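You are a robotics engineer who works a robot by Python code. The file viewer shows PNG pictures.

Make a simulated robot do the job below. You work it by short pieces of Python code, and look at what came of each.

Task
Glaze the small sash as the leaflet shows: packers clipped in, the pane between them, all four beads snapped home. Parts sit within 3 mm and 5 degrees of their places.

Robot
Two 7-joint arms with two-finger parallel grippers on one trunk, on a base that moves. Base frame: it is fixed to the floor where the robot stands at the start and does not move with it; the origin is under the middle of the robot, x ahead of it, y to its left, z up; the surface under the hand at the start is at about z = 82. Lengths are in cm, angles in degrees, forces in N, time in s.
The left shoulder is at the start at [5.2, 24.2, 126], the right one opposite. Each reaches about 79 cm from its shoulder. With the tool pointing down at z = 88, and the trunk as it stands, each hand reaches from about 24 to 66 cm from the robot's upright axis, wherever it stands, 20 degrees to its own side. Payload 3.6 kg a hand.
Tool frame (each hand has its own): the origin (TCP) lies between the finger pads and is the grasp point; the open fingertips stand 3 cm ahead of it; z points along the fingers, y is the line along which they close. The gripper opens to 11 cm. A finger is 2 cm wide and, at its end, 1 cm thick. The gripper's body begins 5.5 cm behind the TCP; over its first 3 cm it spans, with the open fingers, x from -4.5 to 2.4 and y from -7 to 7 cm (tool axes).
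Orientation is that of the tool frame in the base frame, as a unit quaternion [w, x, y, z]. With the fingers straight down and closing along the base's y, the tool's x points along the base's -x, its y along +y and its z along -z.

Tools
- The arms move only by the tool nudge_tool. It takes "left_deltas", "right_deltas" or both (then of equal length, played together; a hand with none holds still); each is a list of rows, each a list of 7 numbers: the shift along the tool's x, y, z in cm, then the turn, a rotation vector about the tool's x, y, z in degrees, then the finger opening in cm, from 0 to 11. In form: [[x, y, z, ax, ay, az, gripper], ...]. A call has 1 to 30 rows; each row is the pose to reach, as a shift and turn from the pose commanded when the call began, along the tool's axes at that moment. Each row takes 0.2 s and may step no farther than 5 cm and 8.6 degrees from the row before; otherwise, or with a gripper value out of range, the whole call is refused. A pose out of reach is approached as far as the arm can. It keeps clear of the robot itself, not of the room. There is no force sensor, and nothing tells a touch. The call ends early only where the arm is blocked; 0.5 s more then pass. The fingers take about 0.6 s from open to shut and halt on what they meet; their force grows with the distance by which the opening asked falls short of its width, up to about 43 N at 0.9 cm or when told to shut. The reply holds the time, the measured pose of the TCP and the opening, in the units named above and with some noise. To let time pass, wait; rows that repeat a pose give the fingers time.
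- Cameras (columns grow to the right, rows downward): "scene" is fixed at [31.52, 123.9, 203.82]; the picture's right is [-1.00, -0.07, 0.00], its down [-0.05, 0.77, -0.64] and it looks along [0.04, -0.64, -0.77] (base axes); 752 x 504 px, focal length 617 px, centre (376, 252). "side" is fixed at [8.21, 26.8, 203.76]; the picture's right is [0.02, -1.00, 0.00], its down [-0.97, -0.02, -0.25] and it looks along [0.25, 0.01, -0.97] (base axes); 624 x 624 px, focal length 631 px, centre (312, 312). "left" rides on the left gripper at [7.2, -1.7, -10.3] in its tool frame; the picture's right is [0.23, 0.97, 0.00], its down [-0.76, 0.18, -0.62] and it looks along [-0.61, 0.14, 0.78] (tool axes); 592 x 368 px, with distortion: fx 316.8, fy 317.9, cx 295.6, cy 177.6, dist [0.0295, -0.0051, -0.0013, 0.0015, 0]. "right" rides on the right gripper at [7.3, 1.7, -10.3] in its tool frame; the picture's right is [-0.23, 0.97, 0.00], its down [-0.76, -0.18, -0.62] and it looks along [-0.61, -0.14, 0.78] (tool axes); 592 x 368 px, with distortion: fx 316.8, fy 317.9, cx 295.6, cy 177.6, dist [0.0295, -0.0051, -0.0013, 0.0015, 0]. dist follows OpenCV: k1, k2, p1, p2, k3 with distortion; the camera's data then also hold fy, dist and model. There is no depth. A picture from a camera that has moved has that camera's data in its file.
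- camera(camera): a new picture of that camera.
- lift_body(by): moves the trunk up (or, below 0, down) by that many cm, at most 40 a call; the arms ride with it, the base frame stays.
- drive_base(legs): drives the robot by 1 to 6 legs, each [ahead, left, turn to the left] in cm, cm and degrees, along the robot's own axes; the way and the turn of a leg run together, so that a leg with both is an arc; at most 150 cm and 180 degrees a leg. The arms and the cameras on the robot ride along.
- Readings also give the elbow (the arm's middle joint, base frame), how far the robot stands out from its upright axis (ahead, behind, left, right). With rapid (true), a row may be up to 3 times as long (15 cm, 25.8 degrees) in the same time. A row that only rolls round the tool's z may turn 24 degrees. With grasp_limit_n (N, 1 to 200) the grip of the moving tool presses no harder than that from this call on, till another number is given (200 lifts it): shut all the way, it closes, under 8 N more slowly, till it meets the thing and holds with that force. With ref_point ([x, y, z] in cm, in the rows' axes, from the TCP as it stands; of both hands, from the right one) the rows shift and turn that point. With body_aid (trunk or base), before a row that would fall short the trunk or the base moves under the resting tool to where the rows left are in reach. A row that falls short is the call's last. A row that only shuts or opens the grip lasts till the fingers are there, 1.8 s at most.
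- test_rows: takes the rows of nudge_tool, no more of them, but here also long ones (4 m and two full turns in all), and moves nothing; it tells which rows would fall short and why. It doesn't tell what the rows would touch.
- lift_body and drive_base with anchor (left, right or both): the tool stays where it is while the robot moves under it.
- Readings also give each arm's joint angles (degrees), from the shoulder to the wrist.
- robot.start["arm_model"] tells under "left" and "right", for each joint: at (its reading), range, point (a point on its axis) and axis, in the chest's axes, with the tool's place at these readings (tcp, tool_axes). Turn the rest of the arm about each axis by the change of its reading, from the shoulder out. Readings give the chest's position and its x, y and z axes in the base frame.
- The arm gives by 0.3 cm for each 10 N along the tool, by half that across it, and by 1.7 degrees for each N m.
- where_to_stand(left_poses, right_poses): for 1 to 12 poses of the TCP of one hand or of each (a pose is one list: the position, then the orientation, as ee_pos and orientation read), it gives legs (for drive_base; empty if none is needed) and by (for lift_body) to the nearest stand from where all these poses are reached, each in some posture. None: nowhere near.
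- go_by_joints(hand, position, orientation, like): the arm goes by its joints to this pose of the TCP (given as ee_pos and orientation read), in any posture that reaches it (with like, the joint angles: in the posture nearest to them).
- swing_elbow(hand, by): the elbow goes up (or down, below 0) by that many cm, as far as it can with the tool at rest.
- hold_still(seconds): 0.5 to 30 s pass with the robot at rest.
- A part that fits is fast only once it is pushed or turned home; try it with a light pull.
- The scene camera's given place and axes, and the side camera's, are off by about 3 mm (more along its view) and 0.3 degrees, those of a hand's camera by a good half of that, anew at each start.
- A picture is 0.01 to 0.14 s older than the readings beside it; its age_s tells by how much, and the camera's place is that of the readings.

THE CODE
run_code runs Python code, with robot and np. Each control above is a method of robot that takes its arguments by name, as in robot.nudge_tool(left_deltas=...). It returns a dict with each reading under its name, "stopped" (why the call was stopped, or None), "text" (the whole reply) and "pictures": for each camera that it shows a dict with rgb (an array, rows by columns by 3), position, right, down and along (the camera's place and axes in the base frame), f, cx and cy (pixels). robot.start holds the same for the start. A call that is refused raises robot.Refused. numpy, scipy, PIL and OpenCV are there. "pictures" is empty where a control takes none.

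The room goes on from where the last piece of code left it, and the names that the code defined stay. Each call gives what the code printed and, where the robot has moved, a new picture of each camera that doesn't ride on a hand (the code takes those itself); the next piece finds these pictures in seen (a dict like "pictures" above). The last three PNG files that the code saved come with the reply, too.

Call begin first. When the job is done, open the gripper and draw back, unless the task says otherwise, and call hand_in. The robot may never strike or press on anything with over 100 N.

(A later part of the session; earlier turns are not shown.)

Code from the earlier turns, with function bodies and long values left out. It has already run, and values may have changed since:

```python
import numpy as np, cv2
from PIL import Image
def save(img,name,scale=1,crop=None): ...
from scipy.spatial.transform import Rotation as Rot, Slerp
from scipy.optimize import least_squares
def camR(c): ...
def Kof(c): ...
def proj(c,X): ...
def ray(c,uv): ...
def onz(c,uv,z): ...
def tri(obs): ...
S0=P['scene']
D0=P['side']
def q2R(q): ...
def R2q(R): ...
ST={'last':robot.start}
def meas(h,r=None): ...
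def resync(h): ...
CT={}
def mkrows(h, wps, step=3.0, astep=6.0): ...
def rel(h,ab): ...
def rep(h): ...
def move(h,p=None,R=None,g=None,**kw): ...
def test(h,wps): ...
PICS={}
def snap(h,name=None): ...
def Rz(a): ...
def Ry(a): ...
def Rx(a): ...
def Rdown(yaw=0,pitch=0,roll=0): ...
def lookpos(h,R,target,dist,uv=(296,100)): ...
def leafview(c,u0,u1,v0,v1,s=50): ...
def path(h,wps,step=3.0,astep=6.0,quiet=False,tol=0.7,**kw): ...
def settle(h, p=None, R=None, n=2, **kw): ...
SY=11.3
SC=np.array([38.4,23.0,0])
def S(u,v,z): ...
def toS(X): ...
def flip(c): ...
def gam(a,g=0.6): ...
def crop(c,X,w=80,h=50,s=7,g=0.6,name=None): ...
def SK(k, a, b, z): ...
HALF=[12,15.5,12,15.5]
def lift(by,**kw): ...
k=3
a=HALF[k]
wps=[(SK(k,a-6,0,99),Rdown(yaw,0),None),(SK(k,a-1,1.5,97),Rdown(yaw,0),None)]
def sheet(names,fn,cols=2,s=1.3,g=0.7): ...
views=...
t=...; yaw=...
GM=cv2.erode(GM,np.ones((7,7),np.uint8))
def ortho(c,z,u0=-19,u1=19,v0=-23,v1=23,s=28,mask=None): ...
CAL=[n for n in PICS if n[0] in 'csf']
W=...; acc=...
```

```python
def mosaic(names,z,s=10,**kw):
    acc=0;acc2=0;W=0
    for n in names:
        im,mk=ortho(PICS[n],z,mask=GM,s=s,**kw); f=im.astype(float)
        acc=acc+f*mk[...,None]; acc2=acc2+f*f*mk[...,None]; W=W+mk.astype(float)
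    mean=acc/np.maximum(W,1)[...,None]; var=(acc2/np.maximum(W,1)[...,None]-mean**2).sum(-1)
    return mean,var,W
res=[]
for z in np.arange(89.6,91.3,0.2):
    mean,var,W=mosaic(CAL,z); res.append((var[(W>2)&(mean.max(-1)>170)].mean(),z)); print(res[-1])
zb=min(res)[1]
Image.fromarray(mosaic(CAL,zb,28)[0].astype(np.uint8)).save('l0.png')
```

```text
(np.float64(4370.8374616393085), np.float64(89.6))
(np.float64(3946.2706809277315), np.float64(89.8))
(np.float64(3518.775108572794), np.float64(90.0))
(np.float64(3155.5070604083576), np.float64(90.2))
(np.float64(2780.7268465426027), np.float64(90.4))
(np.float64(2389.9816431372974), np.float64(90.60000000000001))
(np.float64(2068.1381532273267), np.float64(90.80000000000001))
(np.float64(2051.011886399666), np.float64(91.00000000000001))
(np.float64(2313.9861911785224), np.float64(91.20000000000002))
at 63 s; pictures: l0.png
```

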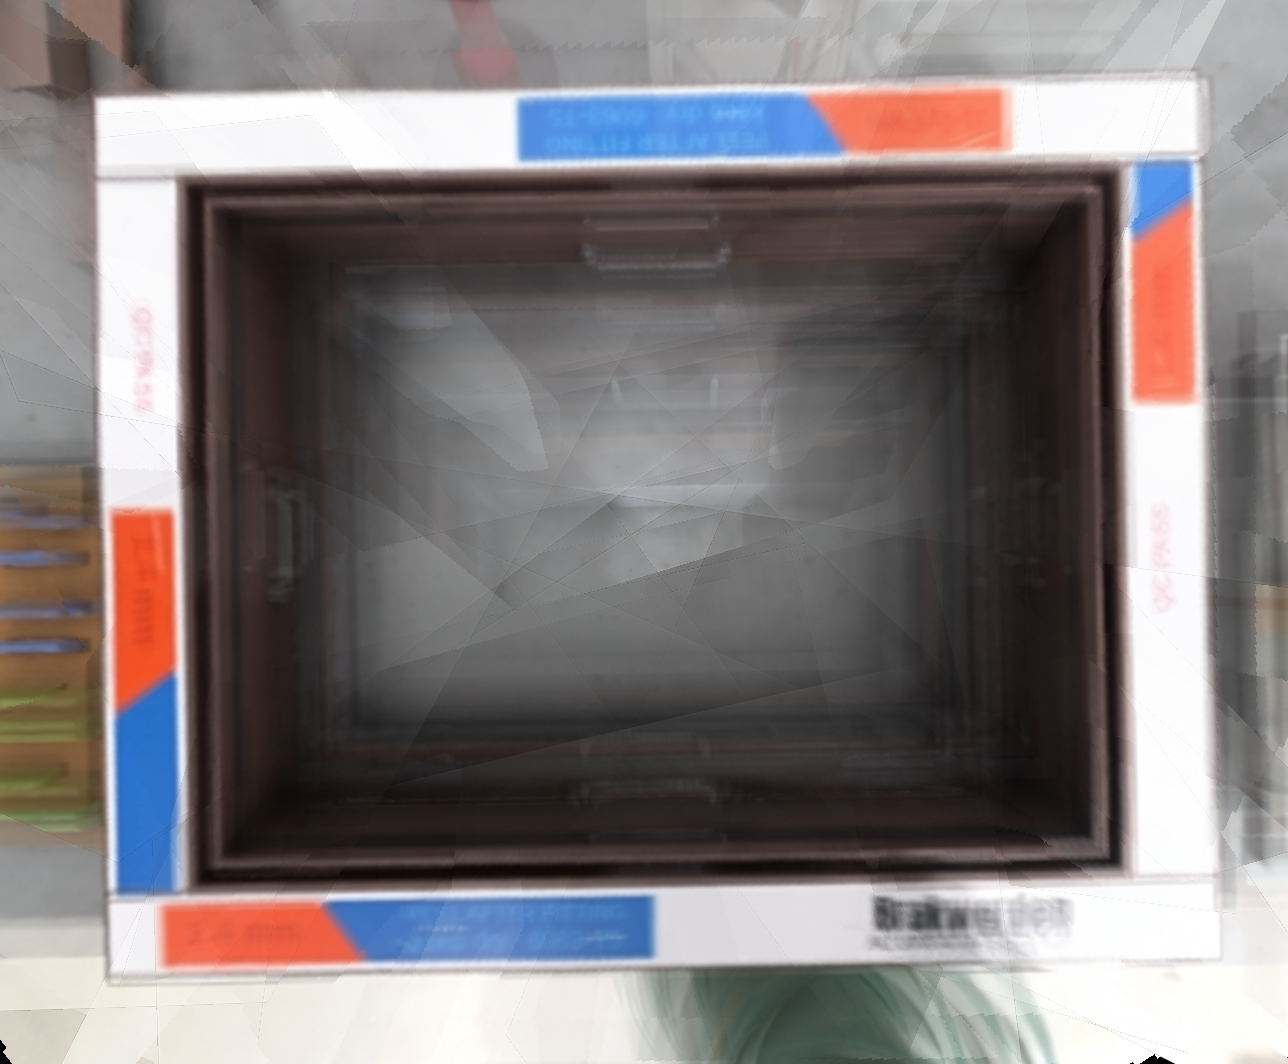

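```python
from scipy.ndimage import map_coordinates, gaussian_filter1d
def o2w(col,row): return S(19-row/28,23-col/28,0)[:2]
# free segments (ends in mosaic px), channel, sign: +1 if brighter on the left-hand normal side
free=[((518,103),(519,156),0),((1008,93),(1009,147),2),((811,101),(840,148),0),((1137,401),(1191,400),2),((1137,238),(1187,208),0),
((116,510),(170,509),2),((121,711),(171,676),0),((162,911),(163,962),2),((327,909),(361,956),0),((654,900),(655,953),0)]
free=[(o2w(*a),o2w(*b),ch) for a,b,ch in free]
def corr(c,x):
    R=camR(c); d=dict(c); R2=Rot.from_rotvec(np.radians(x[3:6])).as_matrix()@R
    d['position']=c['position']+R.T@x[:3]; d['right'],d['down'],d['along']=R2
    return d
def segs(x):
    cx,cy,yaw,z,ai,bi,ao,bo=x[6:14]; R=Rz(yaw)[:2,:2]; C=np.array([cx,cy]); out=[]
    for (a,b,la,lb) in ((ai,bi,ai-.5,bi-.5),(ao,bo,ao-.5,bo-.5)):
        for p,q in (((a,-lb),(a,lb)),((-a,lb),(-a,-lb)),((la,b),(-la,b)),((-la,-b),(la,-b))):
            out.append((C+R@np.array(p),C+R@np.array(q),1))
    for i,(a,b,ch) in enumerate(free):
        d=(b-a)/np.linalg.norm(b-a); n=np.array([-d[1],d[0]])
        out.append((a+n*x[17+2*i],b+n*x[18+2*i],ch))
    f=lambda p: np.r_[p,z+x[14]*(p[0]-cx)+x[15]*(p[1]-cy)]
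    return [(f(a),f(b),ch) for a,b,ch in out]
def findedges(c,A,B,ch,rng,n=None,mask=None,minstep=30,sign=None):
    n=n or max(4,int(np.linalg.norm(B-A)/0.4)); ts=np.linspace(0,1,n); X=A+ts[:,None]*(B-A)
    Y=(X-c['position'])@camR(c).T; ok=(Y[:,2]>3)&(np.hypot(Y[:,0],Y[:,1])<1.2*Y[:,2])
    uv=proj(c,X); uv2=proj(c,X+(B-A)/np.linalg.norm(B-A)*0.01); out=[]
    img=c['rgb'][...,ch].astype(float) if isinstance(ch,int) else c['rgb'].astype(float)@ch
    H,W=img.shape
    for t,p,p2,o in zip(ts,uv,uv2,ok):
        if not o or not(8<p[0]<W-8 and 8<p[1]<H-8): continue
        if mask is not None and not mask[int(p[1]),int(p[0])]: continue
        d=(p2-p)/np.linalg.norm(p2-p); nn=np.array([-d[1],d[0]])
        s=np.arange(-rng-2,rng+2.01,0.25); prof=0
        for w in(-1.5,-.5,.5,1.5):
            q=p+s[:,None]*nn+w*d; prof=prof+map_coordinates(img,[q[:,1],q[:,0]],order=1,mode='nearest')/4
        g=gaussian_filter1d(prof,2.0,order=1,mode='nearest')*4
        gg=np.abs(g) if sign is None else g*sign
        i=np.argmax(gg[8:-8])+8
        if gg[i]<minstep/2.5 or gg[i]<gg[i-1] or gg[i]<gg[i+1]: continue
        off=s[i]+0.25*0.5*(gg[i-1]-gg[i+1])/(gg[i-1]-2*gg[i]+gg[i+1]-1e-9)
        out.append((t,*(p+off*nn),*nn,np.sign(g[i])))
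    return np.array(out).reshape(-1,6)
c0=S(0.2,-0.5,0)
x=np.r_[np.zeros(6),c0[0],c0[1],12.4,90.9,12.7,16.85,15.7,19.8,0,0,0,np.zeros(2*len(free))]
def collect(x,rng):
    obs=[]
    for n in CAL:
        c=corr(PICS[n],x)
        for j,(A,B,ch) in enumerate(segs(x)):
            if j<4: e=findedges(c,A,B,np.ones(3)/3,rng,mask=GM,minstep=100)
            elif j<8: e=findedges(c,A,B,np.ones(3)/3,rng,mask=GM,minstep=70)
            else: e=findedges(c,A,B,ch,rng,n=6,mask=GM,minstep=60)
            if j<8 and len(e):
                sg=np.sign(e[:,5].sum()); e=e[e[:,5]==sg]
            if len(e): obs.append((n,j,e))
    return obs
def resid(x,obs,pri=True):
    sg=segs(x); cs={n:corr(PICS[n],x) for n in CAL}; out=[]
    for n,j,e in obs:
        A,B,_=sg[j]; uv=proj(cs[n],A+e[:,:1]*(B-A))
        r=((uv-e[:,1:3])*e[:,3:5]).sum(1)-x[16]*e[:,5]*(j<8)
        out.append(r*(1 if j>=4 and j<8 else 1)*(0.5 if j<8 else 1))
    if pri: out.append(np.r_[x[:3]/0.2,x[3:6]/0.2,x[14:16]/0.002,x[16]/0.5,x[17:]/0.5]*0.5)
    return np.concatenate(out)
for rng in(4,2.5,2):
    obs=collect(x,rng); sol=least_squares(resid,x,args=(obs,),loss='soft_l1',f_scale=0.3,x_scale='jac'); x=sol.x
    print(np.round(x[:17],3).tolist(),np.median(np.abs(sol.fun)),len(sol.fun))
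for n in CAL:
    o=[q for q in obs if q[0]==n]
    print(n,[(j,float(np.round(np.median(resid(x,[(n,j,e)],False))*(2 if j<8 else 1),1))) for _,j,e in o])
```

```text
[-0.028, -0.03, 0.242, 0.115, -0.214, -0.016, 38.669, 22.657, 12.354, 90.895, 12.997, 17.002, 15.706, 19.718, 0.0, 0.001, 0.766] 0.28470039725406315 3598
[-0.02, -0.048, 0.313, 0.087, -0.155, -0.081, 38.67, 22.659, 12.266, 90.893, 12.996, 16.998, 15.663, 19.663, -0.001, -0.0, 0.878] 0.261511147697274 3606
[-0.023, -0.052, 0.314, 0.11, -0.176, -0.062, 38.678, 22.639, 12.29, 90.892, 13.006, 17.02, 15.67, 19.666, -0.002, 0.001, 0.889] 0.2444274988365664 3481
far1 [(0, 0.6), (2, 1.2), (4, 0.5), (6, 0.8), (8, 0.2), (9, -0.4), (10, -0.1)]
far2 []
far3 [(0, 0.3), (2, 1.0), (4, -0.3), (6, 0.4), (8, 0.2)]
far4 [(0, -1.4), (2, -1.7), (4, -0.9), (6, -0.9), (8, -1.5), (10, 0.9)]
s0_0 [(0, -1.0), (2, -1.0), (4, -0.8), (6, -1.3), (8, -1.2), (10, -0.2)]
s0_1 [(0, 0.3), (2, 0.8), (4, -0.3), (6, 0.2), (8, 0.2), (9, -0.8)]
s0_2 [(0, 0.4), (2, 0.3), (4, 0.9), (6, 0.6), (8, -0.5), (10, -1.1)]
s1_0 [(0, 0.6), (1, -0.3), (3, -0.1), (4, 0.3), (5, -0.9), (7, -0.7), (9, 0.0), (10, 0.2), (11, -0.7), (12, -0.3)]
s1_1 [(0, -1.3), (3, -0.2), (4, 0.6), (7, 1.4), (11, 0.6)]
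s1_2 [(0, -0.4), (1, 0.0), (3, 0.7), (4, 1.4), (7, 0.9), (9, -0.2), (10, -0.5), (11, -2.0)]
s2_0 [(1, -0.4), (2, 0.8), (3, -0.1), (5, -0.1), (7, -0.7), (15, 0.3), (17, -0.2)]
s2_1 [(1, 0.2), (3, -0.4), (5, -0.4), (7, -1.0), (16, 0.1), (17, 0.9)]
s2_2 [(1, -0.2), (2, 0.2), (5, 0.5), (7, 0.5), (15, 1.5), (17, 0.1)]
c0 [(1, -0.2), (2, 0.8), (5, -0.5), (6, 0.9), (13, -0.4), (14, -0.7), (16, 0.3), (17, -0.1)]
c1 [(1, 0.3), (2, -0.4), (5, 0.2), (6, -0.2), (13, 0.9), (14, 0.6), (15, -0.2), (16, -0.2), (17, -0.8)]
c2 [(1, -0.5), (2, -0.1), (5, 0.6), (6, -0.3), (13, -0.1), (14, -0.3), (15, -0.2), (16, -0.5), (17, 0.3)]
c3 [(1, 0.5), (2, 0.8), (3, -0.1), (5, 0.7), (7, -0.6), (11, 1.0), (16, 0.2), (17, 0.1)]
c4 [(0, -1.7), (1, 1.2), (3, 0.4), (4, -0.1), (5, 1.4), (7, 0.4), (9, -0.3), (11, 0.7), (12, 1.4), (17, -0.0)]
c5 [(0, 0.2), (3, -0.3), (4, 0.2), (7, -0.6), (8, -0.4), (9, -0.0), (10, -0.2), (11, -0.4), (12, -0.1)]
c6 [(0, -0.3), (2, 0.0), (3, -0.9), (4, -0.1), (6, -0.2), (7, -0.6), (8, 0.5), (9, 0.5), (10, 0.3), (11, 0.2)]
c7 [(0, -0.9), (2, 0.4), (4, -0.7), (6, 0.2), (8, 0.8), (9, 1.3), (10, 1.2), (13, 1.2), (14, 0.4)]
c8 [(0, 0.5), (1, -1.2), (2, -0.8), (4, 0.5), (5, 0.8), (6, -0.5), (13, -0.4), (14, -0.1), (15, -1.1)]
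at 63 s; pictures: none, as the robot has not moved
```

```python
XC=x.copy()
cs=[]
for i in range(8):
    r=robot.camera(camera='left'); c=r['pictures']['left']; cs.append(c)
    print(c['position'],np.round(c['along'],4).tolist(),np.round(c['right'],4).tolist(),c['age_s'],r.keys())
print(PICS['c8']['position'],PICS['c8']['along'].tolist())
a=cv2.cvtColor(PICS['c8']['rgb'],cv2.COLOR_RGB2GRAY).astype(np.float32)
for c in cs[:3]: print(cv2.phaseCorrelate(a[:150,180:400],cv2.cvtColor(c['rgb'],cv2.COLOR_RGB2GRAY).astype(np.float32)[:150,180:400]))
for i in range(6):
    r=robot.hold_still(seconds=0.5); c=snap('left'); print(r['left_ee_pos'],r['left_orientation'],r['left_width'],c['position'],np.round(c['along'],4).tolist(),cv2.phaseCorrelate(a[:150,180:400],cv2.cvtColor(c['rgb'],cv2.COLOR_RGB2GRAY).astype(np.float32)[:150,180:400])[0])
```

```text
[ 37.82  22.58 116.45] [0.1781, 0.5953, -0.7835] [-0.9565, 0.2918, 0.0042] 0.017 dict_keys(['stopped', 'text', 'taken', 'pictures'])
[ 37.82  22.58 116.45] [0.1781, 0.5953, -0.7835] [-0.9565, 0.2918, 0.0042] 0.017 dict_keys(['stopped', 'text', 'taken', 'pictures'])
[ 37.82  22.58 116.45] [0.1781, 0.5953, -0.7835] [-0.9565, 0.2918, 0.0042] 0.017 dict_keys(['stopped', 'text', 'taken', 'pictures'])
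[ 37.82  22.58 116.45] [0.1781, 0.5953, -0.7835] [-0.9565, 0.2918, 0.0042] 0.017 dict_keys(['stopped', 'text', 'taken', 'pictures'])
[ 37.82  22.58 116.45] [0.1781, 0.5953, -0.7835] [-0.9565, 0.2918, 0.0042] 0.017 dict_keys(['stopped', 'text', 'taken', 'pictures'])
[ 37.82  22.58 116.45] [0.1781, 0.5953, -0.7835] [-0.9565, 0.2918, 0.0042] 0.017 dict_keys(['stopped', 'text', 'taken', 'pictures'])
[ 37.82  22.58 116.45] [0.1781, 0.5953, -0.7835] [-0.9565, 0.2918, 0.0042] 0.017 dict_keys(['stopped', 'text', 'taken', 'pictures'])
[ 37.82  22.58 116.45] [0.1781, 0.5953, -0.7835] [-0.9565, 0.2918, 0.0042] 0.017 dict_keys(['stopped', 'text', 'taken', 'pictures'])
[ 37.82  22.58 116.45] [0.1781, 0.5953, -0.7835]
((0.4741234494213984, 0.015082984306303615), 0.9993839388246889)
((0.5196296941581551, -0.00380846030890325), 1.007647306202076)
((0.5167390043755233, 0.024287393863431816), 1.0019481029369213)
[39.96, 29.63, 106.11] [-0.002, -0.498, 0.867, 0.0] 11.01 [ 37.82  22.57 116.46] [0.1794, 0.5951, -0.7833] (0.6811906147232918, -0.05589002517334052)
[39.96, 29.63, 106.11] [-0.002, -0.498, 0.867, 0.0] 11.01 [ 37.81  22.56 116.46] [0.1796, 0.595, -0.7833] (0.6442854669793832, -0.009454084138624808)
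[39.96, 29.63, 106.11] [-0.002, -0.498, 0.867, 0.0] 11.01 [ 37.81  22.56 116.46] [0.1796, 0.595, -0.7833] (0.6814109656074407, 0.015611817034866249)
[39.96, 29.63, 106.11] [-0.002, -0.498, 0.867, 0.0] 11.01 [ 37.81  22.57 116.46] [0.1796, 0.595, -0.7833] (0.6944024430983262, 0.021531002526970155)
[39.96, 29.63, 106.11] [-0.002, -0.498, 0.867, 0.0] 11.01 [ 37.81  22.57 116.46] [0.1796, 0.595, -0.7833] (0.6473668033684277, -0.024199890137907687)
[39.96, 29.63, 106.11] [-0.002, -0.498, 0.867, 0.0] 11.01 [ 37.81  22.57 116.46] [0.1796, 0.595, -0.7833] (0.6241765312123277, -0.017414514927011737)
at 66 s; pictures: scene, side
```

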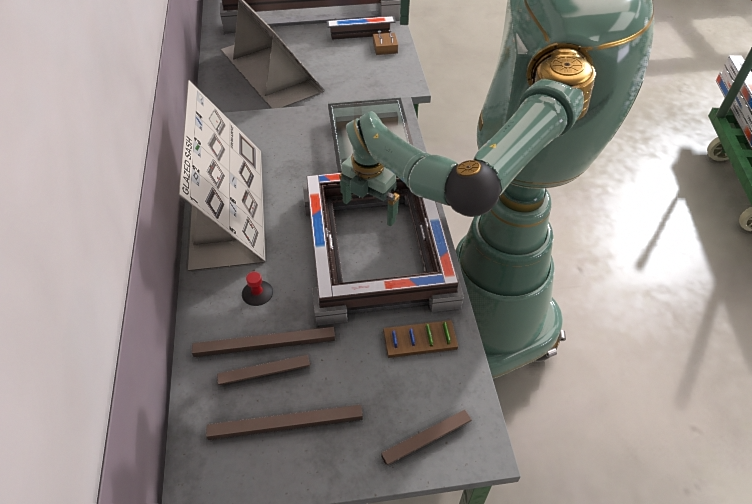

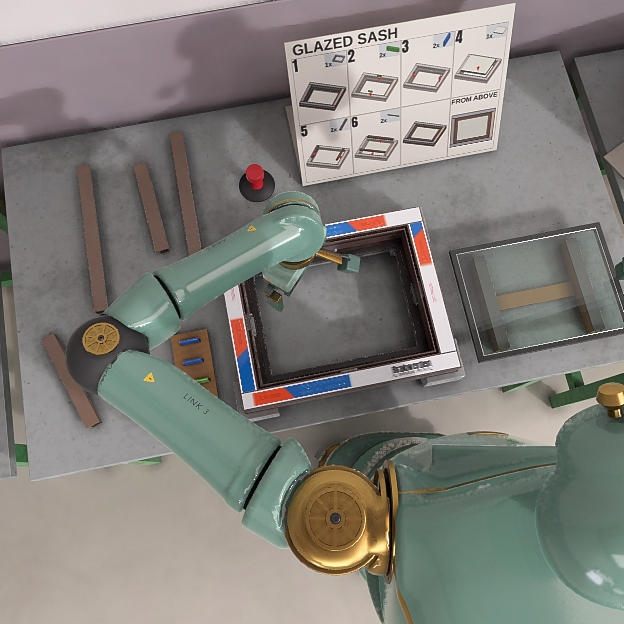

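```python
SY=12.3; SC=np.array([38.67,22.65,0]); ZT=90.89
def still(t=0.5):
    ST['last']=robot.hold_still(seconds=t)
def snap(h='left',name=None,wait=0.6):
    if wait: still(wait)
    r=robot.camera(camera=h); c=r['pictures'][h]
    if h=='left':
        raw=c; c=corr(c,XC); c['raw']=raw
        R=camR(raw).T@CT['left'][1]; c['tool']=(meas(h)[0],R)
    if name: PICS[name]=c
    return c
move('left',S(3,0,104),Rdown(SY,0))
lift(-8)
fan=[(S(14.5,1.5,96),-28),(S(13,1.5,95.5),-20),(S(11,1.5,95.5),-8),(S(8.5,1.5,95),0),(S(6,1.5,94),15),(S(6.5,1.5,91.5),35)]
test('left',[(S(8,0,99),Rdown(SY,0),None)]+[(p,Rdown(SY,a),None) for p,a in fan])
```

```text
left pos [ 41.5   23.52 104.26] err [-0.1   0.23  0.26] rot err [ 0.22  0.14 -0.01] w 11.01 j [82.9, 50.4, -98.2, 109.6, 106.5, -93.0, 100.9] stop None
time_s: 69.9
left_ee_pos: [41.44, 23.27, 96.23]
left_orientation: [-0.001, -0.108, 0.994, 0.002]
left_width: 11.01
left_joint angles: [82.2, 52.1, -94.5, 113.4, 105.6, -95.8, 104.2]
left_elbow: [26.05, 47.14, 120.94]
right_ee_pos: [35.02, -20.02, 118.7]
right_orientation: [0.001, 0.0, 1.0, 0.001]
right_width: 11.01
right_joint angles: [135.5, 49.7, -112.0, 126.6, 147.3, -100.7, 101.5]
right_elbow: [22.92, -46.18, 139.48]
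trunk travel left (down, up): [-37.5, 38.8]
robot x, y, heading: [-0.53, 0.0, 0.2]
stands out: [46.9, 28.5, 53.5, 53.3]
chest position: [3.19, -0.09, 126.11]
chest axes: [[0.9961, 0.0, -0.0886], [0.0, 1.0, 0.0], [0.0886, 0.0, 0.9961]]
every row is in reach
at 70 s; pictures: scene, side
```

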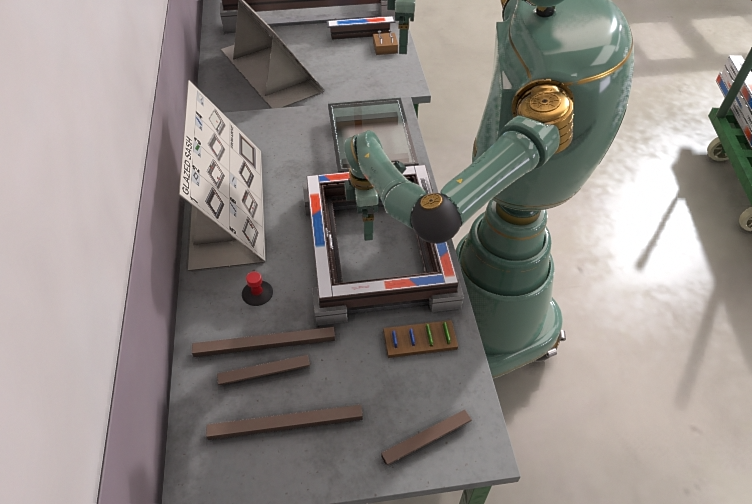

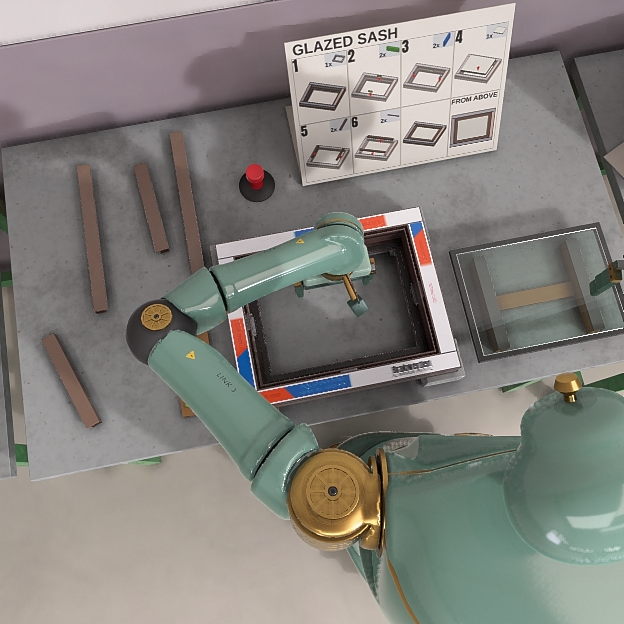

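```python
move('left',S(8,0,99),Rdown(SY,0),quiet=True)
for i,(p,a) in enumerate(fan):
    move('left',p,Rdown(SY,a),step=2,astep=4); c=snap('left','p%d'%i); print(toS(c['position']))
move('left',S(4,0,99),Rdown(SY,0),quiet=True)
def sideuv(k,X):
    w=toS(X); q=Rz(90*k)@np.array([w[0],w[1],0]); return np.array([q[0],q[1],w[2]])
def fanstrip(c,k=0,b0=-4,b1=4,s=60,span=5.5,ctr=(12,88.3),g=0.6):
    # resample on the plane through ctr, normal to the view ray in the cross-section
    C=sideuv(k,c['position']); d=np.array([ctr[0]-C[0],ctr[1]-C[2]]); d/=np.linalg.norm(d); e=np.array([-d[1],d[0]])
    tt,bb=np.meshgrid(np.arange(span/2,-span/2,-1/s),np.arange(b1,b0,-1/s),indexing='ij')
    A=ctr[0]+tt*e[0]; Z=ctr[1]+tt*e[1]
    W=np.stack([A,bb,Z],-1)@(Rz(SY-90*k)).T+SC
    m=proj(c,W.reshape(-1,3)).reshape(*tt.shape,2).astype(np.float32)
    im=gam(cv2.remap(c['rgb'],m[...,0],m[...,1],cv2.INTER_CUBIC),g)
    for t in np.arange(-int(span/2),int(span/2)+.1,0.5):
        y=int((span/2-t)*s); cv2.line(im,(0,y),(10,y),(255,255,0),1); cv2.putText(im,'%.1f'%t,(12,y+4),0,0.4,(255,255,0),1)
    return im,(C,np.array(ctr),e)
ims=[fanstrip(PICS['p%d'%i],span=8,s=65)[0] for i in range(6)]
Image.fromarray(np.vstack([np.hstack(ims[:3]),np.hstack(ims[3:])])).save('l0.png')
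```

```text
left pos [52.41 27.27 96.07] err [-0.11  0.07  0.07] rot err [-0.17  0.17 -0.07] w 11.01 j [83.4, 26.5, -94.1, 45.1, 147.2, -124.7, 74.5] stop None
[ 12.79  -0.21 108.31]
left pos [51.22 26.89 95.47] err [ 0.17  0.01 -0.03] rot err [ 0.06 -0.2  -0.19] w 11.01 j [83.0, 35.2, -93.0, 64.5, 135.0, -111.8, 77.3] stop None
[  9.84  -0.19 107.39]
left pos [49.31 26.56 95.49] err [ 0.21  0.1  -0.01] rot err [-0.19  0.05 -0.09] w 11.01 j [82.5, 44.0, -92.2, 85.0, 119.2, -99.9, 83.8] stop None
[  5.66  -0.25 106.39]
left pos [46.68 25.81 95.02] err [ 0.02 -0.12  0.02] rot err [-0.13  0.1  -0.13] w 11.01 j [81.2, 49.6, -92.9, 99.7, 106.8, -93.6, 91.6] stop None
[  1.5   -0.24 105.15]
left pos [44.21 25.34 93.92] err [-0.   -0.05 -0.08] rot err [-0.21 -0.16 -0.06] w 11.01 j [78.0, 54.9, -96.0, 115.9, 82.3, -87.0, 105.2] stop None
[ -3.39  -0.27 101.66]
left pos [44.73 25.45 91.29] err [ 0.03 -0.05 -0.21] rot err [-0.2  -0.03 -0.2 ] w 11.01 j [68.3, 55.2, -98.1, 121.2, 48.7, -86.4, 120.0] stop None
[-5.05 -0.2  95.54]
at 83 s; pictures: scene, side, l0.png
```

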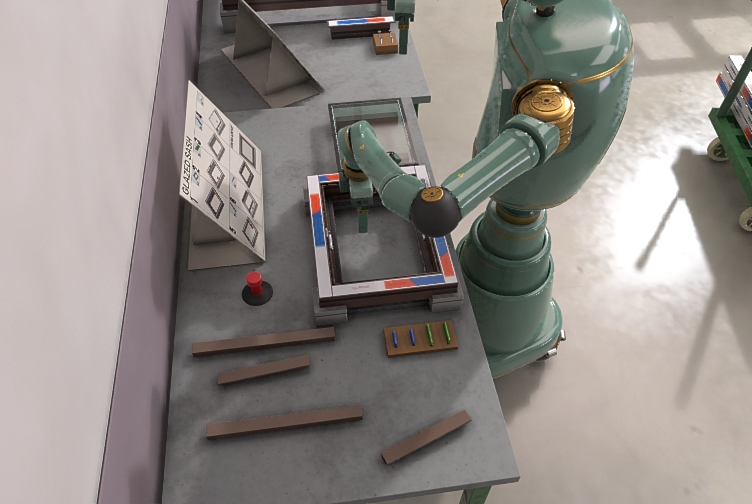

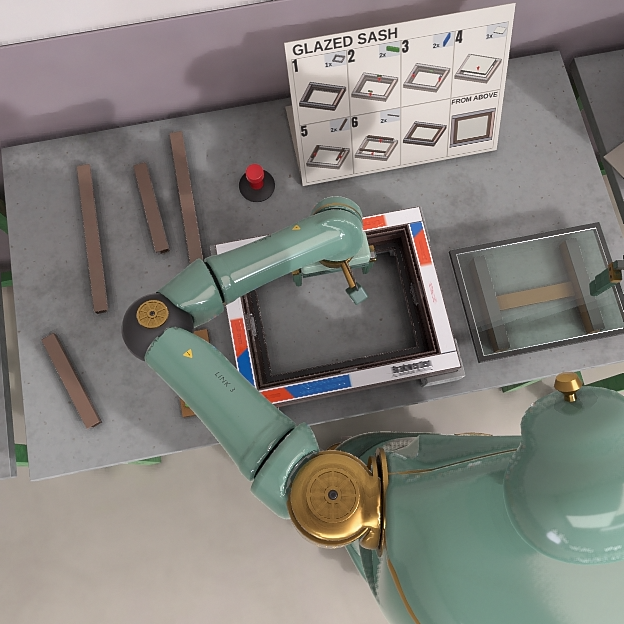

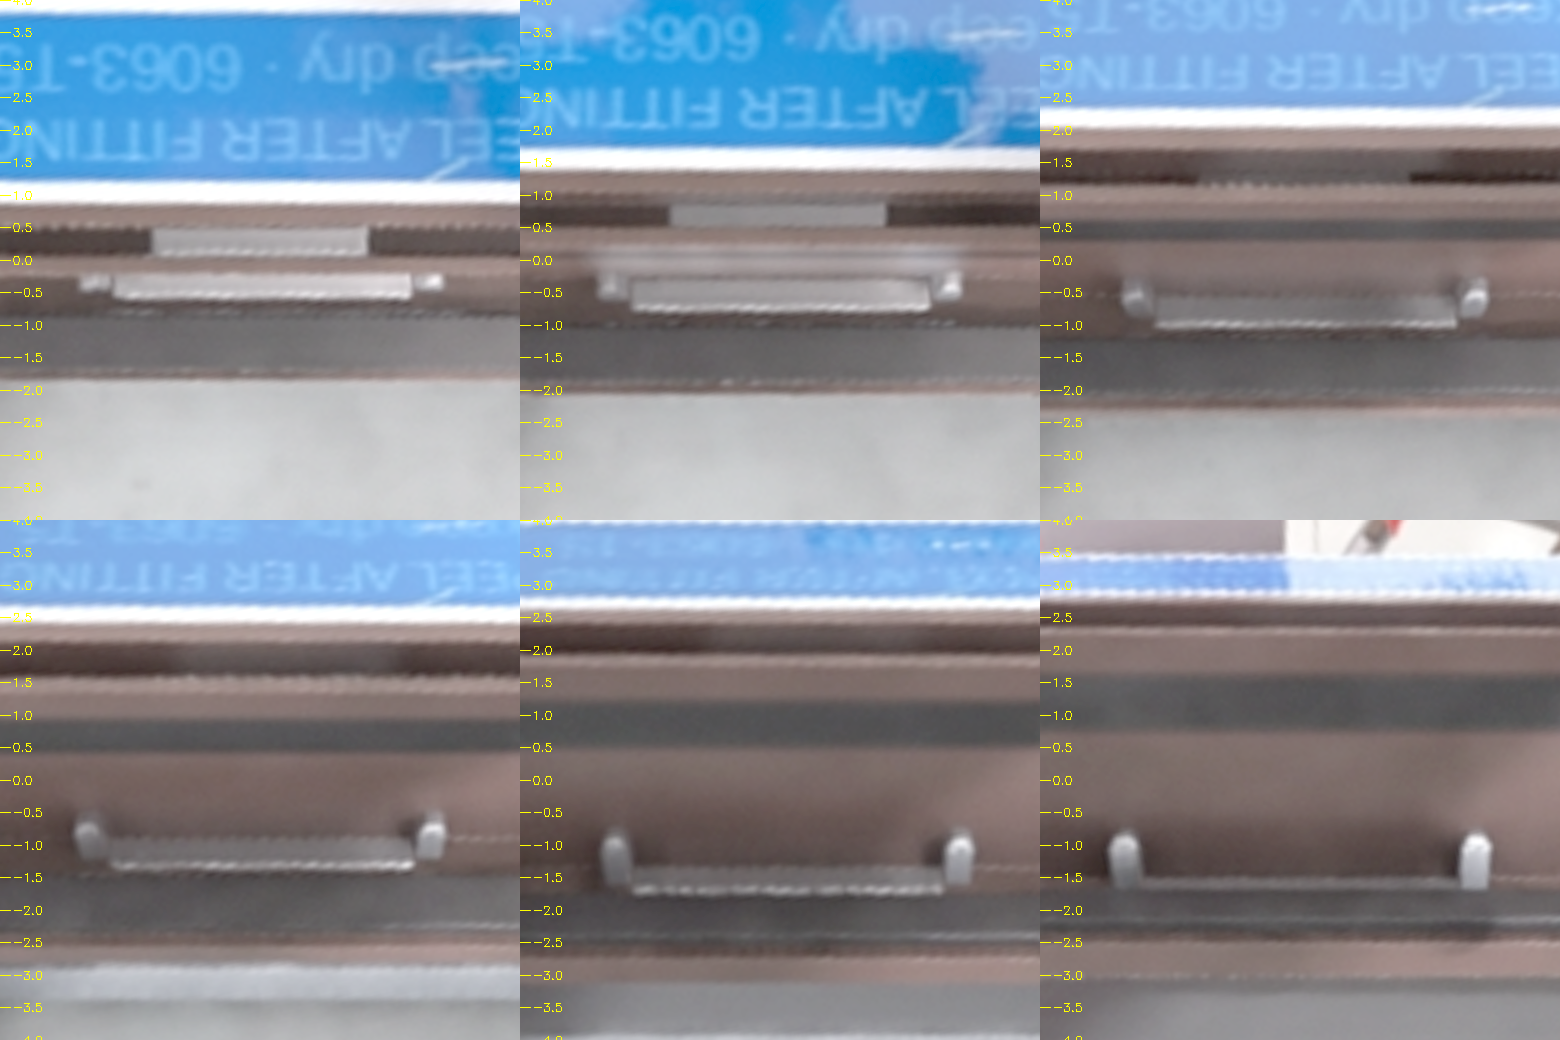

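```python
geo=[fanstrip(PICS['p%d'%i],span=8,s=65)[1] for i in range(6)]
F={'tape':[203,169,127,622,609,602],'groove_out':[228,200,150,643,624,612],'groove_in':[255,227,184,676,654,626],'walltop':[275,245,200,690,665,634],
'stripe_top':[None,None,220,720,701,674],'stripe_bot':[None,None,240,753,747,730],'seat_back':[None,280,296,838,867,878],'seat_front':[299,311,328,869,894,None],
'post_top':[None,None,282,820,833,833],'gasket_out':[318,327,340,877,None,888],'gasket_in':[372,383,391,926,936,918],'ledge_in_top':[380,394,408,None,957,938],'post_front':[291,297,None,None,None,None]}
def tri2(ys,geo,s=65,span=8):
    A=[];b=[]
    for i,y in enumerate(ys):
        if y is None: continue
        t=span/2-(y%520)/s; C,ctr,e=geo[i]; p=ctr+t*e; d=p-C[[0,2]]; d/=np.linalg.norm(d); n=np.array([-d[1],d[0]]); A.append(n); b.append(n@p)
    A=np.array(A);b=np.array(b); X=np.linalg.lstsq(A,b,rcond=None)[0]; return X,A@X-b
for k_,v in F.items(): print(k_,*tri2(v,geo))
crop(PICS['p0'],S(12,0,88),70,35,10,name='l0.png',g=0.8)
crop(PICS['p1'],S(12,0,88),70,35,10,name='l1.png',g=0.8)
save(gam(PICS['p1']['rgb']),'l2.png',2.5,(0,0,592,230))
```

```text
tape [12.94 90.88] [ 0.08  0.   -0.08 -0.06  0.06  0.02]
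groove_out [12.59 90.84] [ 0.06  0.06 -0.1  -0.07  0.04  0.04]
groove_in [12.2  90.65] [ 0.04  0.01 -0.07 -0.04  0.1  -0.03]
walltop [11.95 90.63] [ 0.06  0.01 -0.09 -0.05  0.09 -0.01]
stripe_top [11.98 89.95] [-0.04 -0.    0.09 -0.06]
stripe_bot [12.01 89.06] [-0.04  0.    0.08 -0.06]
seat_back [11.89 86.63] [ 0.04 -0.06 -0.02  0.07 -0.03]
seat_front [11.34 86.56] [ 0.06 -0.   -0.08 -0.03  0.06]
post_top [11.87 87.39] [-0.07  0.05  0.07 -0.06]
gasket_out [11.04 86.96] [ 0.05 -0.01 -0.06  0.01  0.02]
gasket_in [10.16 86.91] [ 0.06  0.02 -0.11 -0.03  0.08 -0.01]
ledge_in_top [ 9.96 86.66] [ 0.03  0.   -0.08  0.09 -0.04]
post_front [11.48 87.66] [-0. -0.]
at 83 s; pictures: l0.png, l1.png, l2.png
```

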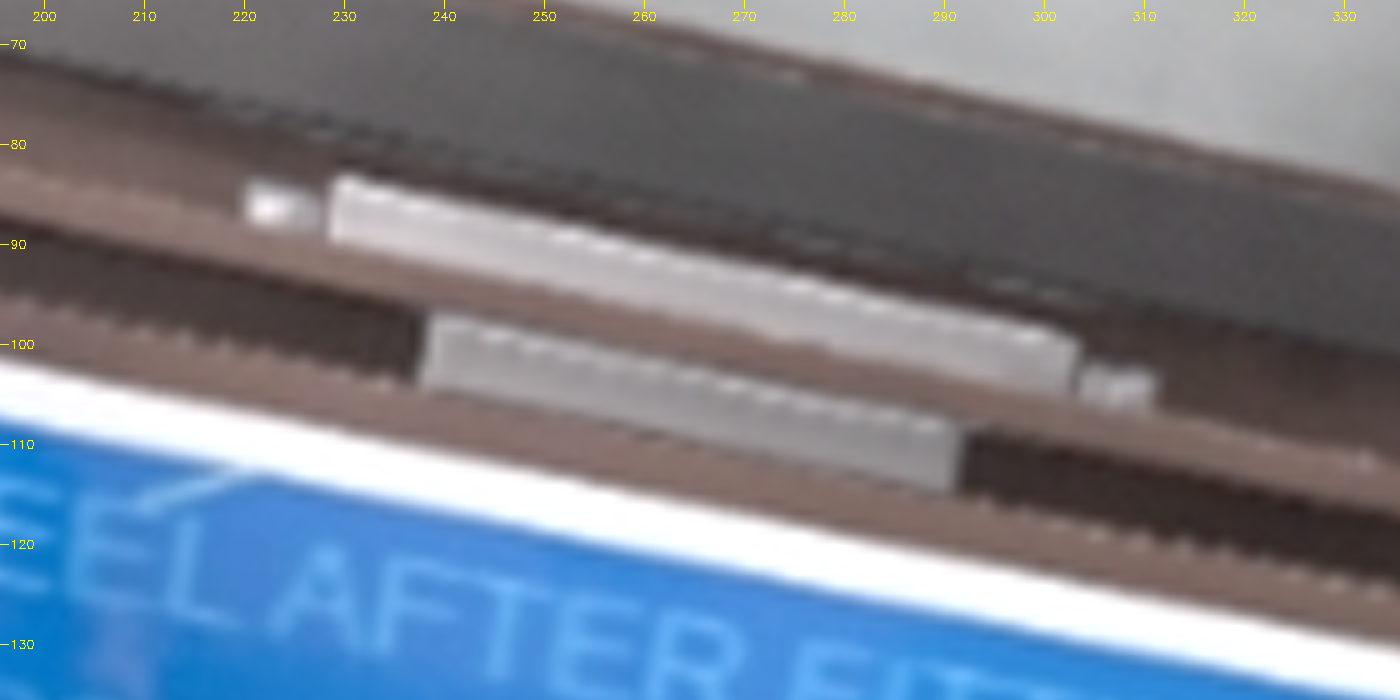

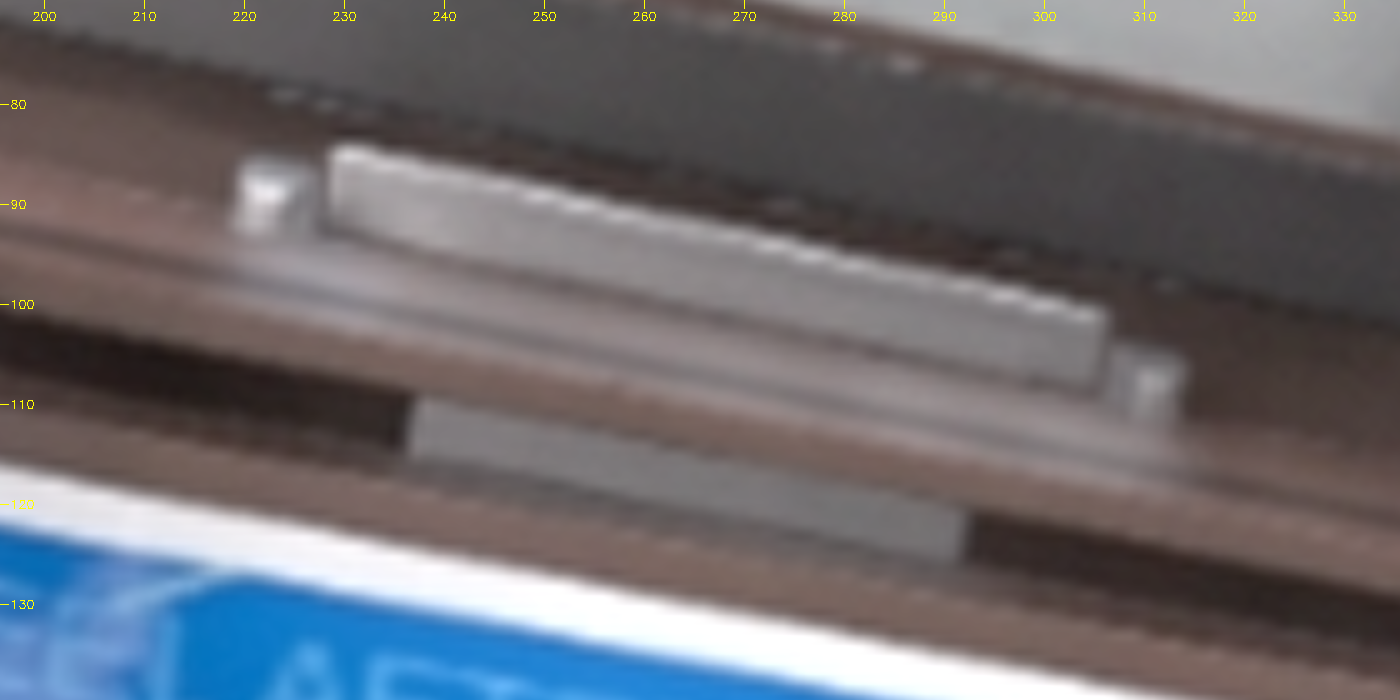

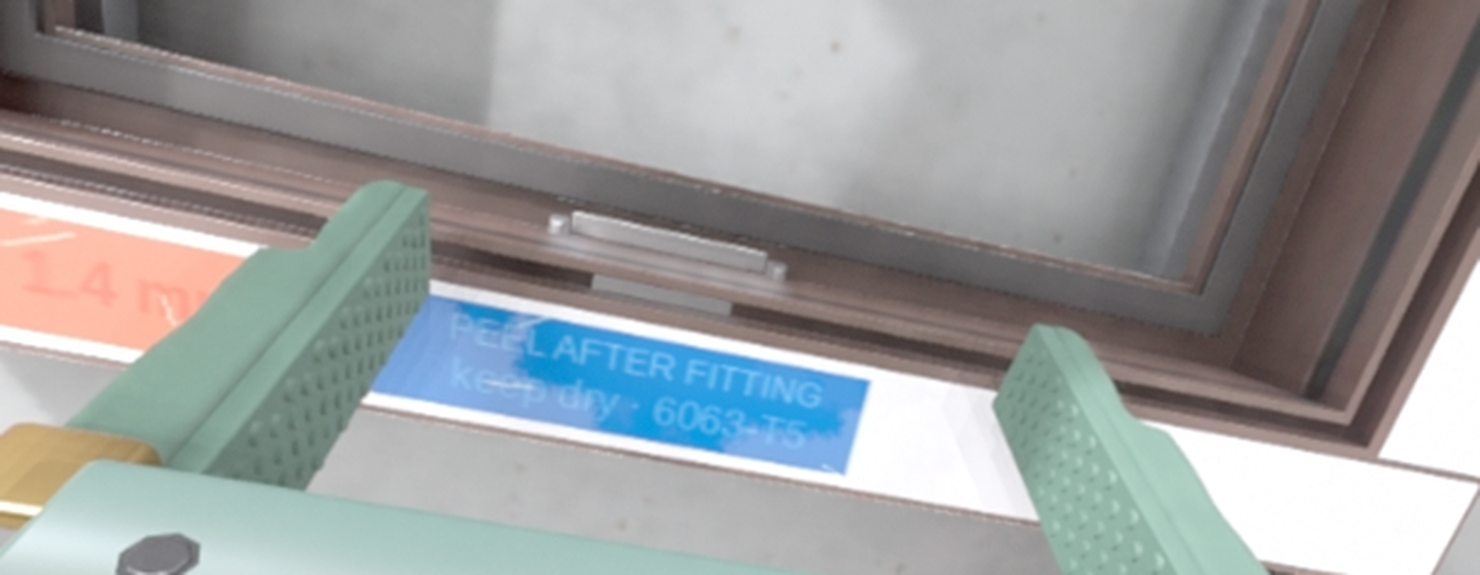

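```python
pk={'b1':((394,337),(190,341)),'b2':((412,336),(193,361)),'g1':((430,334),(196,382)),'g2':((447,332),(199,403))}
for k_,(a,b) in pk.items(): print(k_,tri([(S0,a),(D0,b)]))
R=Rdown(SY,0)
move('left',S(0,0,102),R,quiet=True)
test('left',[((36,50,102),R,None),((30,50,94),R,None),((22,49,94),R,None),((19,48,88),R,None)])
```

```text
b1 (array([32.39, 50.55, 85.58]), [1.2, 1.4])
b2 (array([28.48, 49.79, 85.29]), [0.7, 0.9])
g1 (array([24.48, 48.96, 85.27]), [0.7, 0.8])
g2 (array([20.61, 48.14, 85.21]), [0.9, 1.1])
every row is in reach
at 84 s; pictures: scene, side
```

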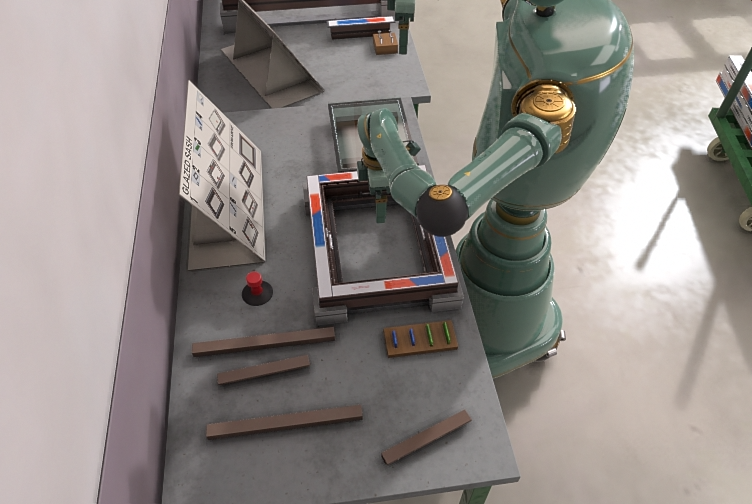

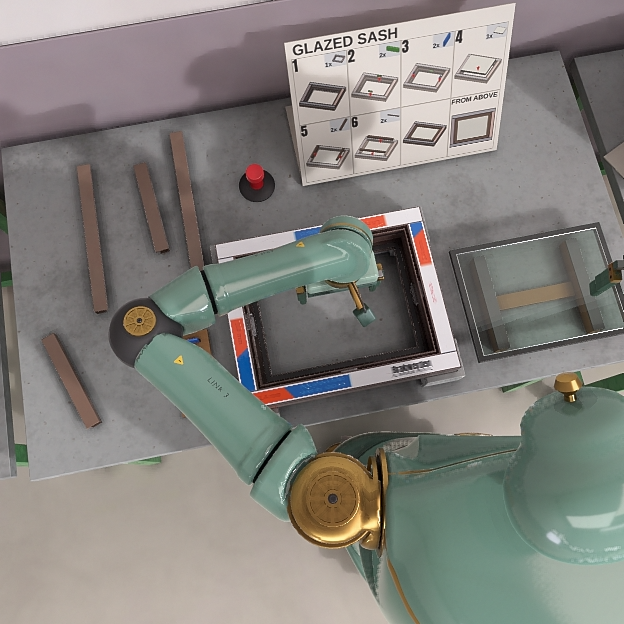

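```python
move('left',S(0,29.5,101),R)
vs=[(S(-1,30,92),0),(S(-6,30,91),0),(S(-11,30,90),0),(S(-8,30,91),-20)]
t=test('left',[(p,Rdown(SY,a),None) for p,a in vs])
for i,(p,a) in enumerate(vs):
    if i==3 and 'every' not in t['text']: break
    move('left',p,Rdown(SY,a),step=2,astep=4); c=snap('left','k%d'%i); print(toS(c['position']))
sheet([n for n in PICS if n[0]=='k'],'l0.png',s=1.35,g=1)
```

```text
left pos [ 32.29  51.45 100.86] err [-0.1  -0.02 -0.14] rot err [-0.2  -0.25 -0.01] w 11.01 j [83.0, 97.1, -90.7, 110.8, 114.5, -92.4, 53.8] stop None
every row is in reach
left pos [31.34 51.66 91.74] err [ 0.04 -0.09 -0.26] rot err [-0.22 -0.14 -0.13] w 11.01 j [74.2, 92.6, -99.1, 105.8, 102.0, -71.5, 47.0] stop None
[ -7.98  28.37 101.85]
left pos [26.43 50.53 90.86] err [ 0.01 -0.15 -0.14] rot err [-0.09 -0.24 -0.13] w 11.01 j [71.6, 99.8, -101.2, 115.0, 96.0, -66.9, 48.9] stop None
[-13.16  28.21 100.9 ]
left pos [21.29 49.59 89.65] err [-0.24 -0.03 -0.35] rot err [-0.09 -0.24 -0.13] w 11.01 j [67.8, 105.6, -105.1, 121.7, 87.9, -59.6, 49.6] stop None
[-18.27  28.37  99.76]
left pos [24.5  50.37 90.75] err [ 0.04  0.11 -0.25] rot err [-0.13 -0.2   0.09] w 11.01 j [67.5, 91.8, -95.5, 104.9, 117.5, -90.0, 50.6] stop None
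[-11.13  28.28 102.63]
at 94 s; pictures: scene, side, l0.png
```

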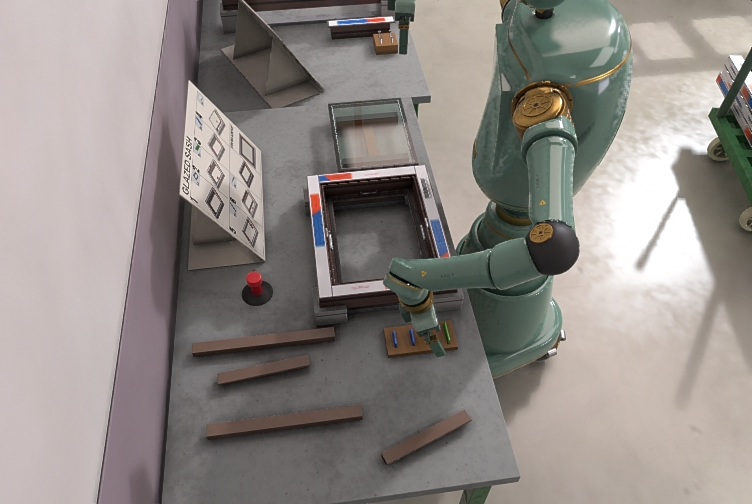

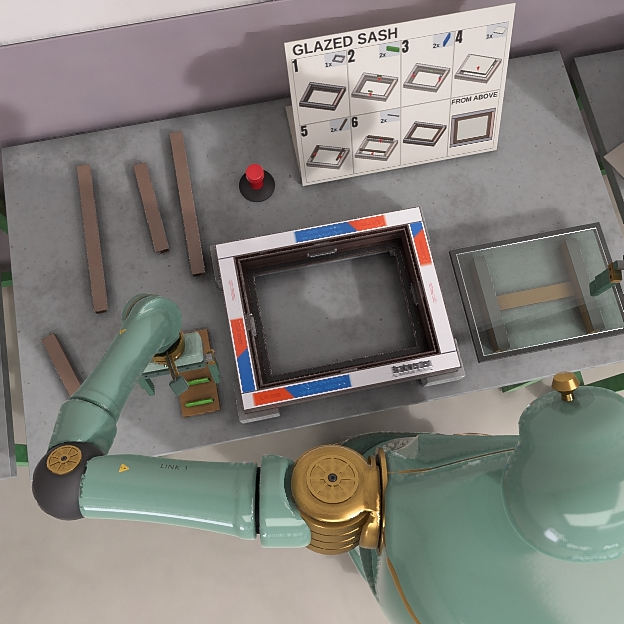

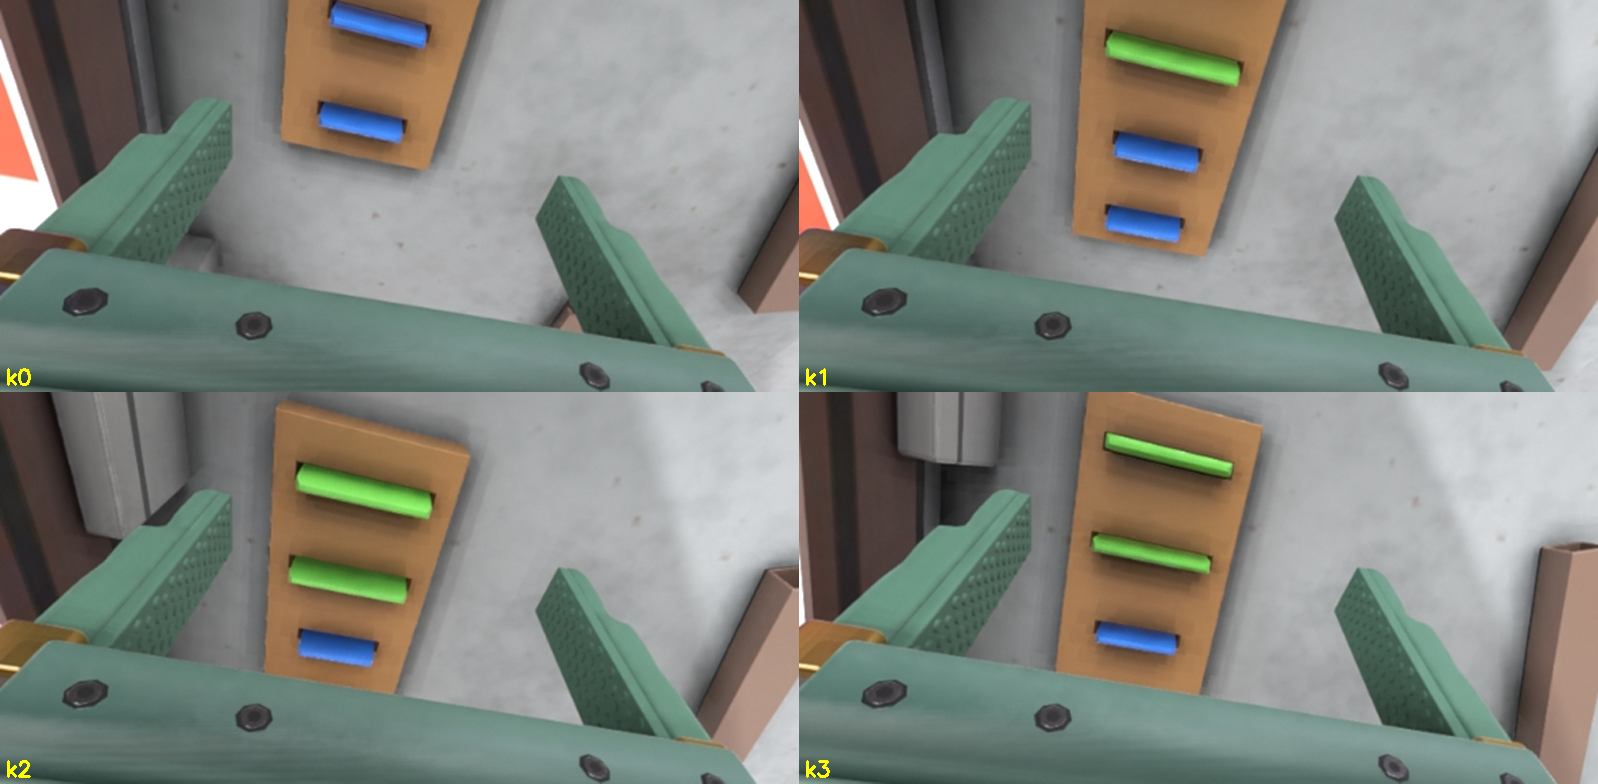

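```python
a,_=crop(PICS['k3'],S(-12.2,28.5,85),65,32,10,g=1); b,_=crop(PICS['k2'],S(-12.2,28.5,85),65,32,10,g=1)
Image.fromarray(np.vstack([a,b])).save('l0.png')
a,_=crop(PICS['k3'],S(-8.2,28.5,85),65,30,10,g=1); b,_=crop(PICS['k2'],S(-8.2,28.5,85),65,30,10,g=1)
Image.fromarray(np.vstack([a,b])).save('l1.png')
```

```text
at 94 s; pictures: l0.png, l1.png
```

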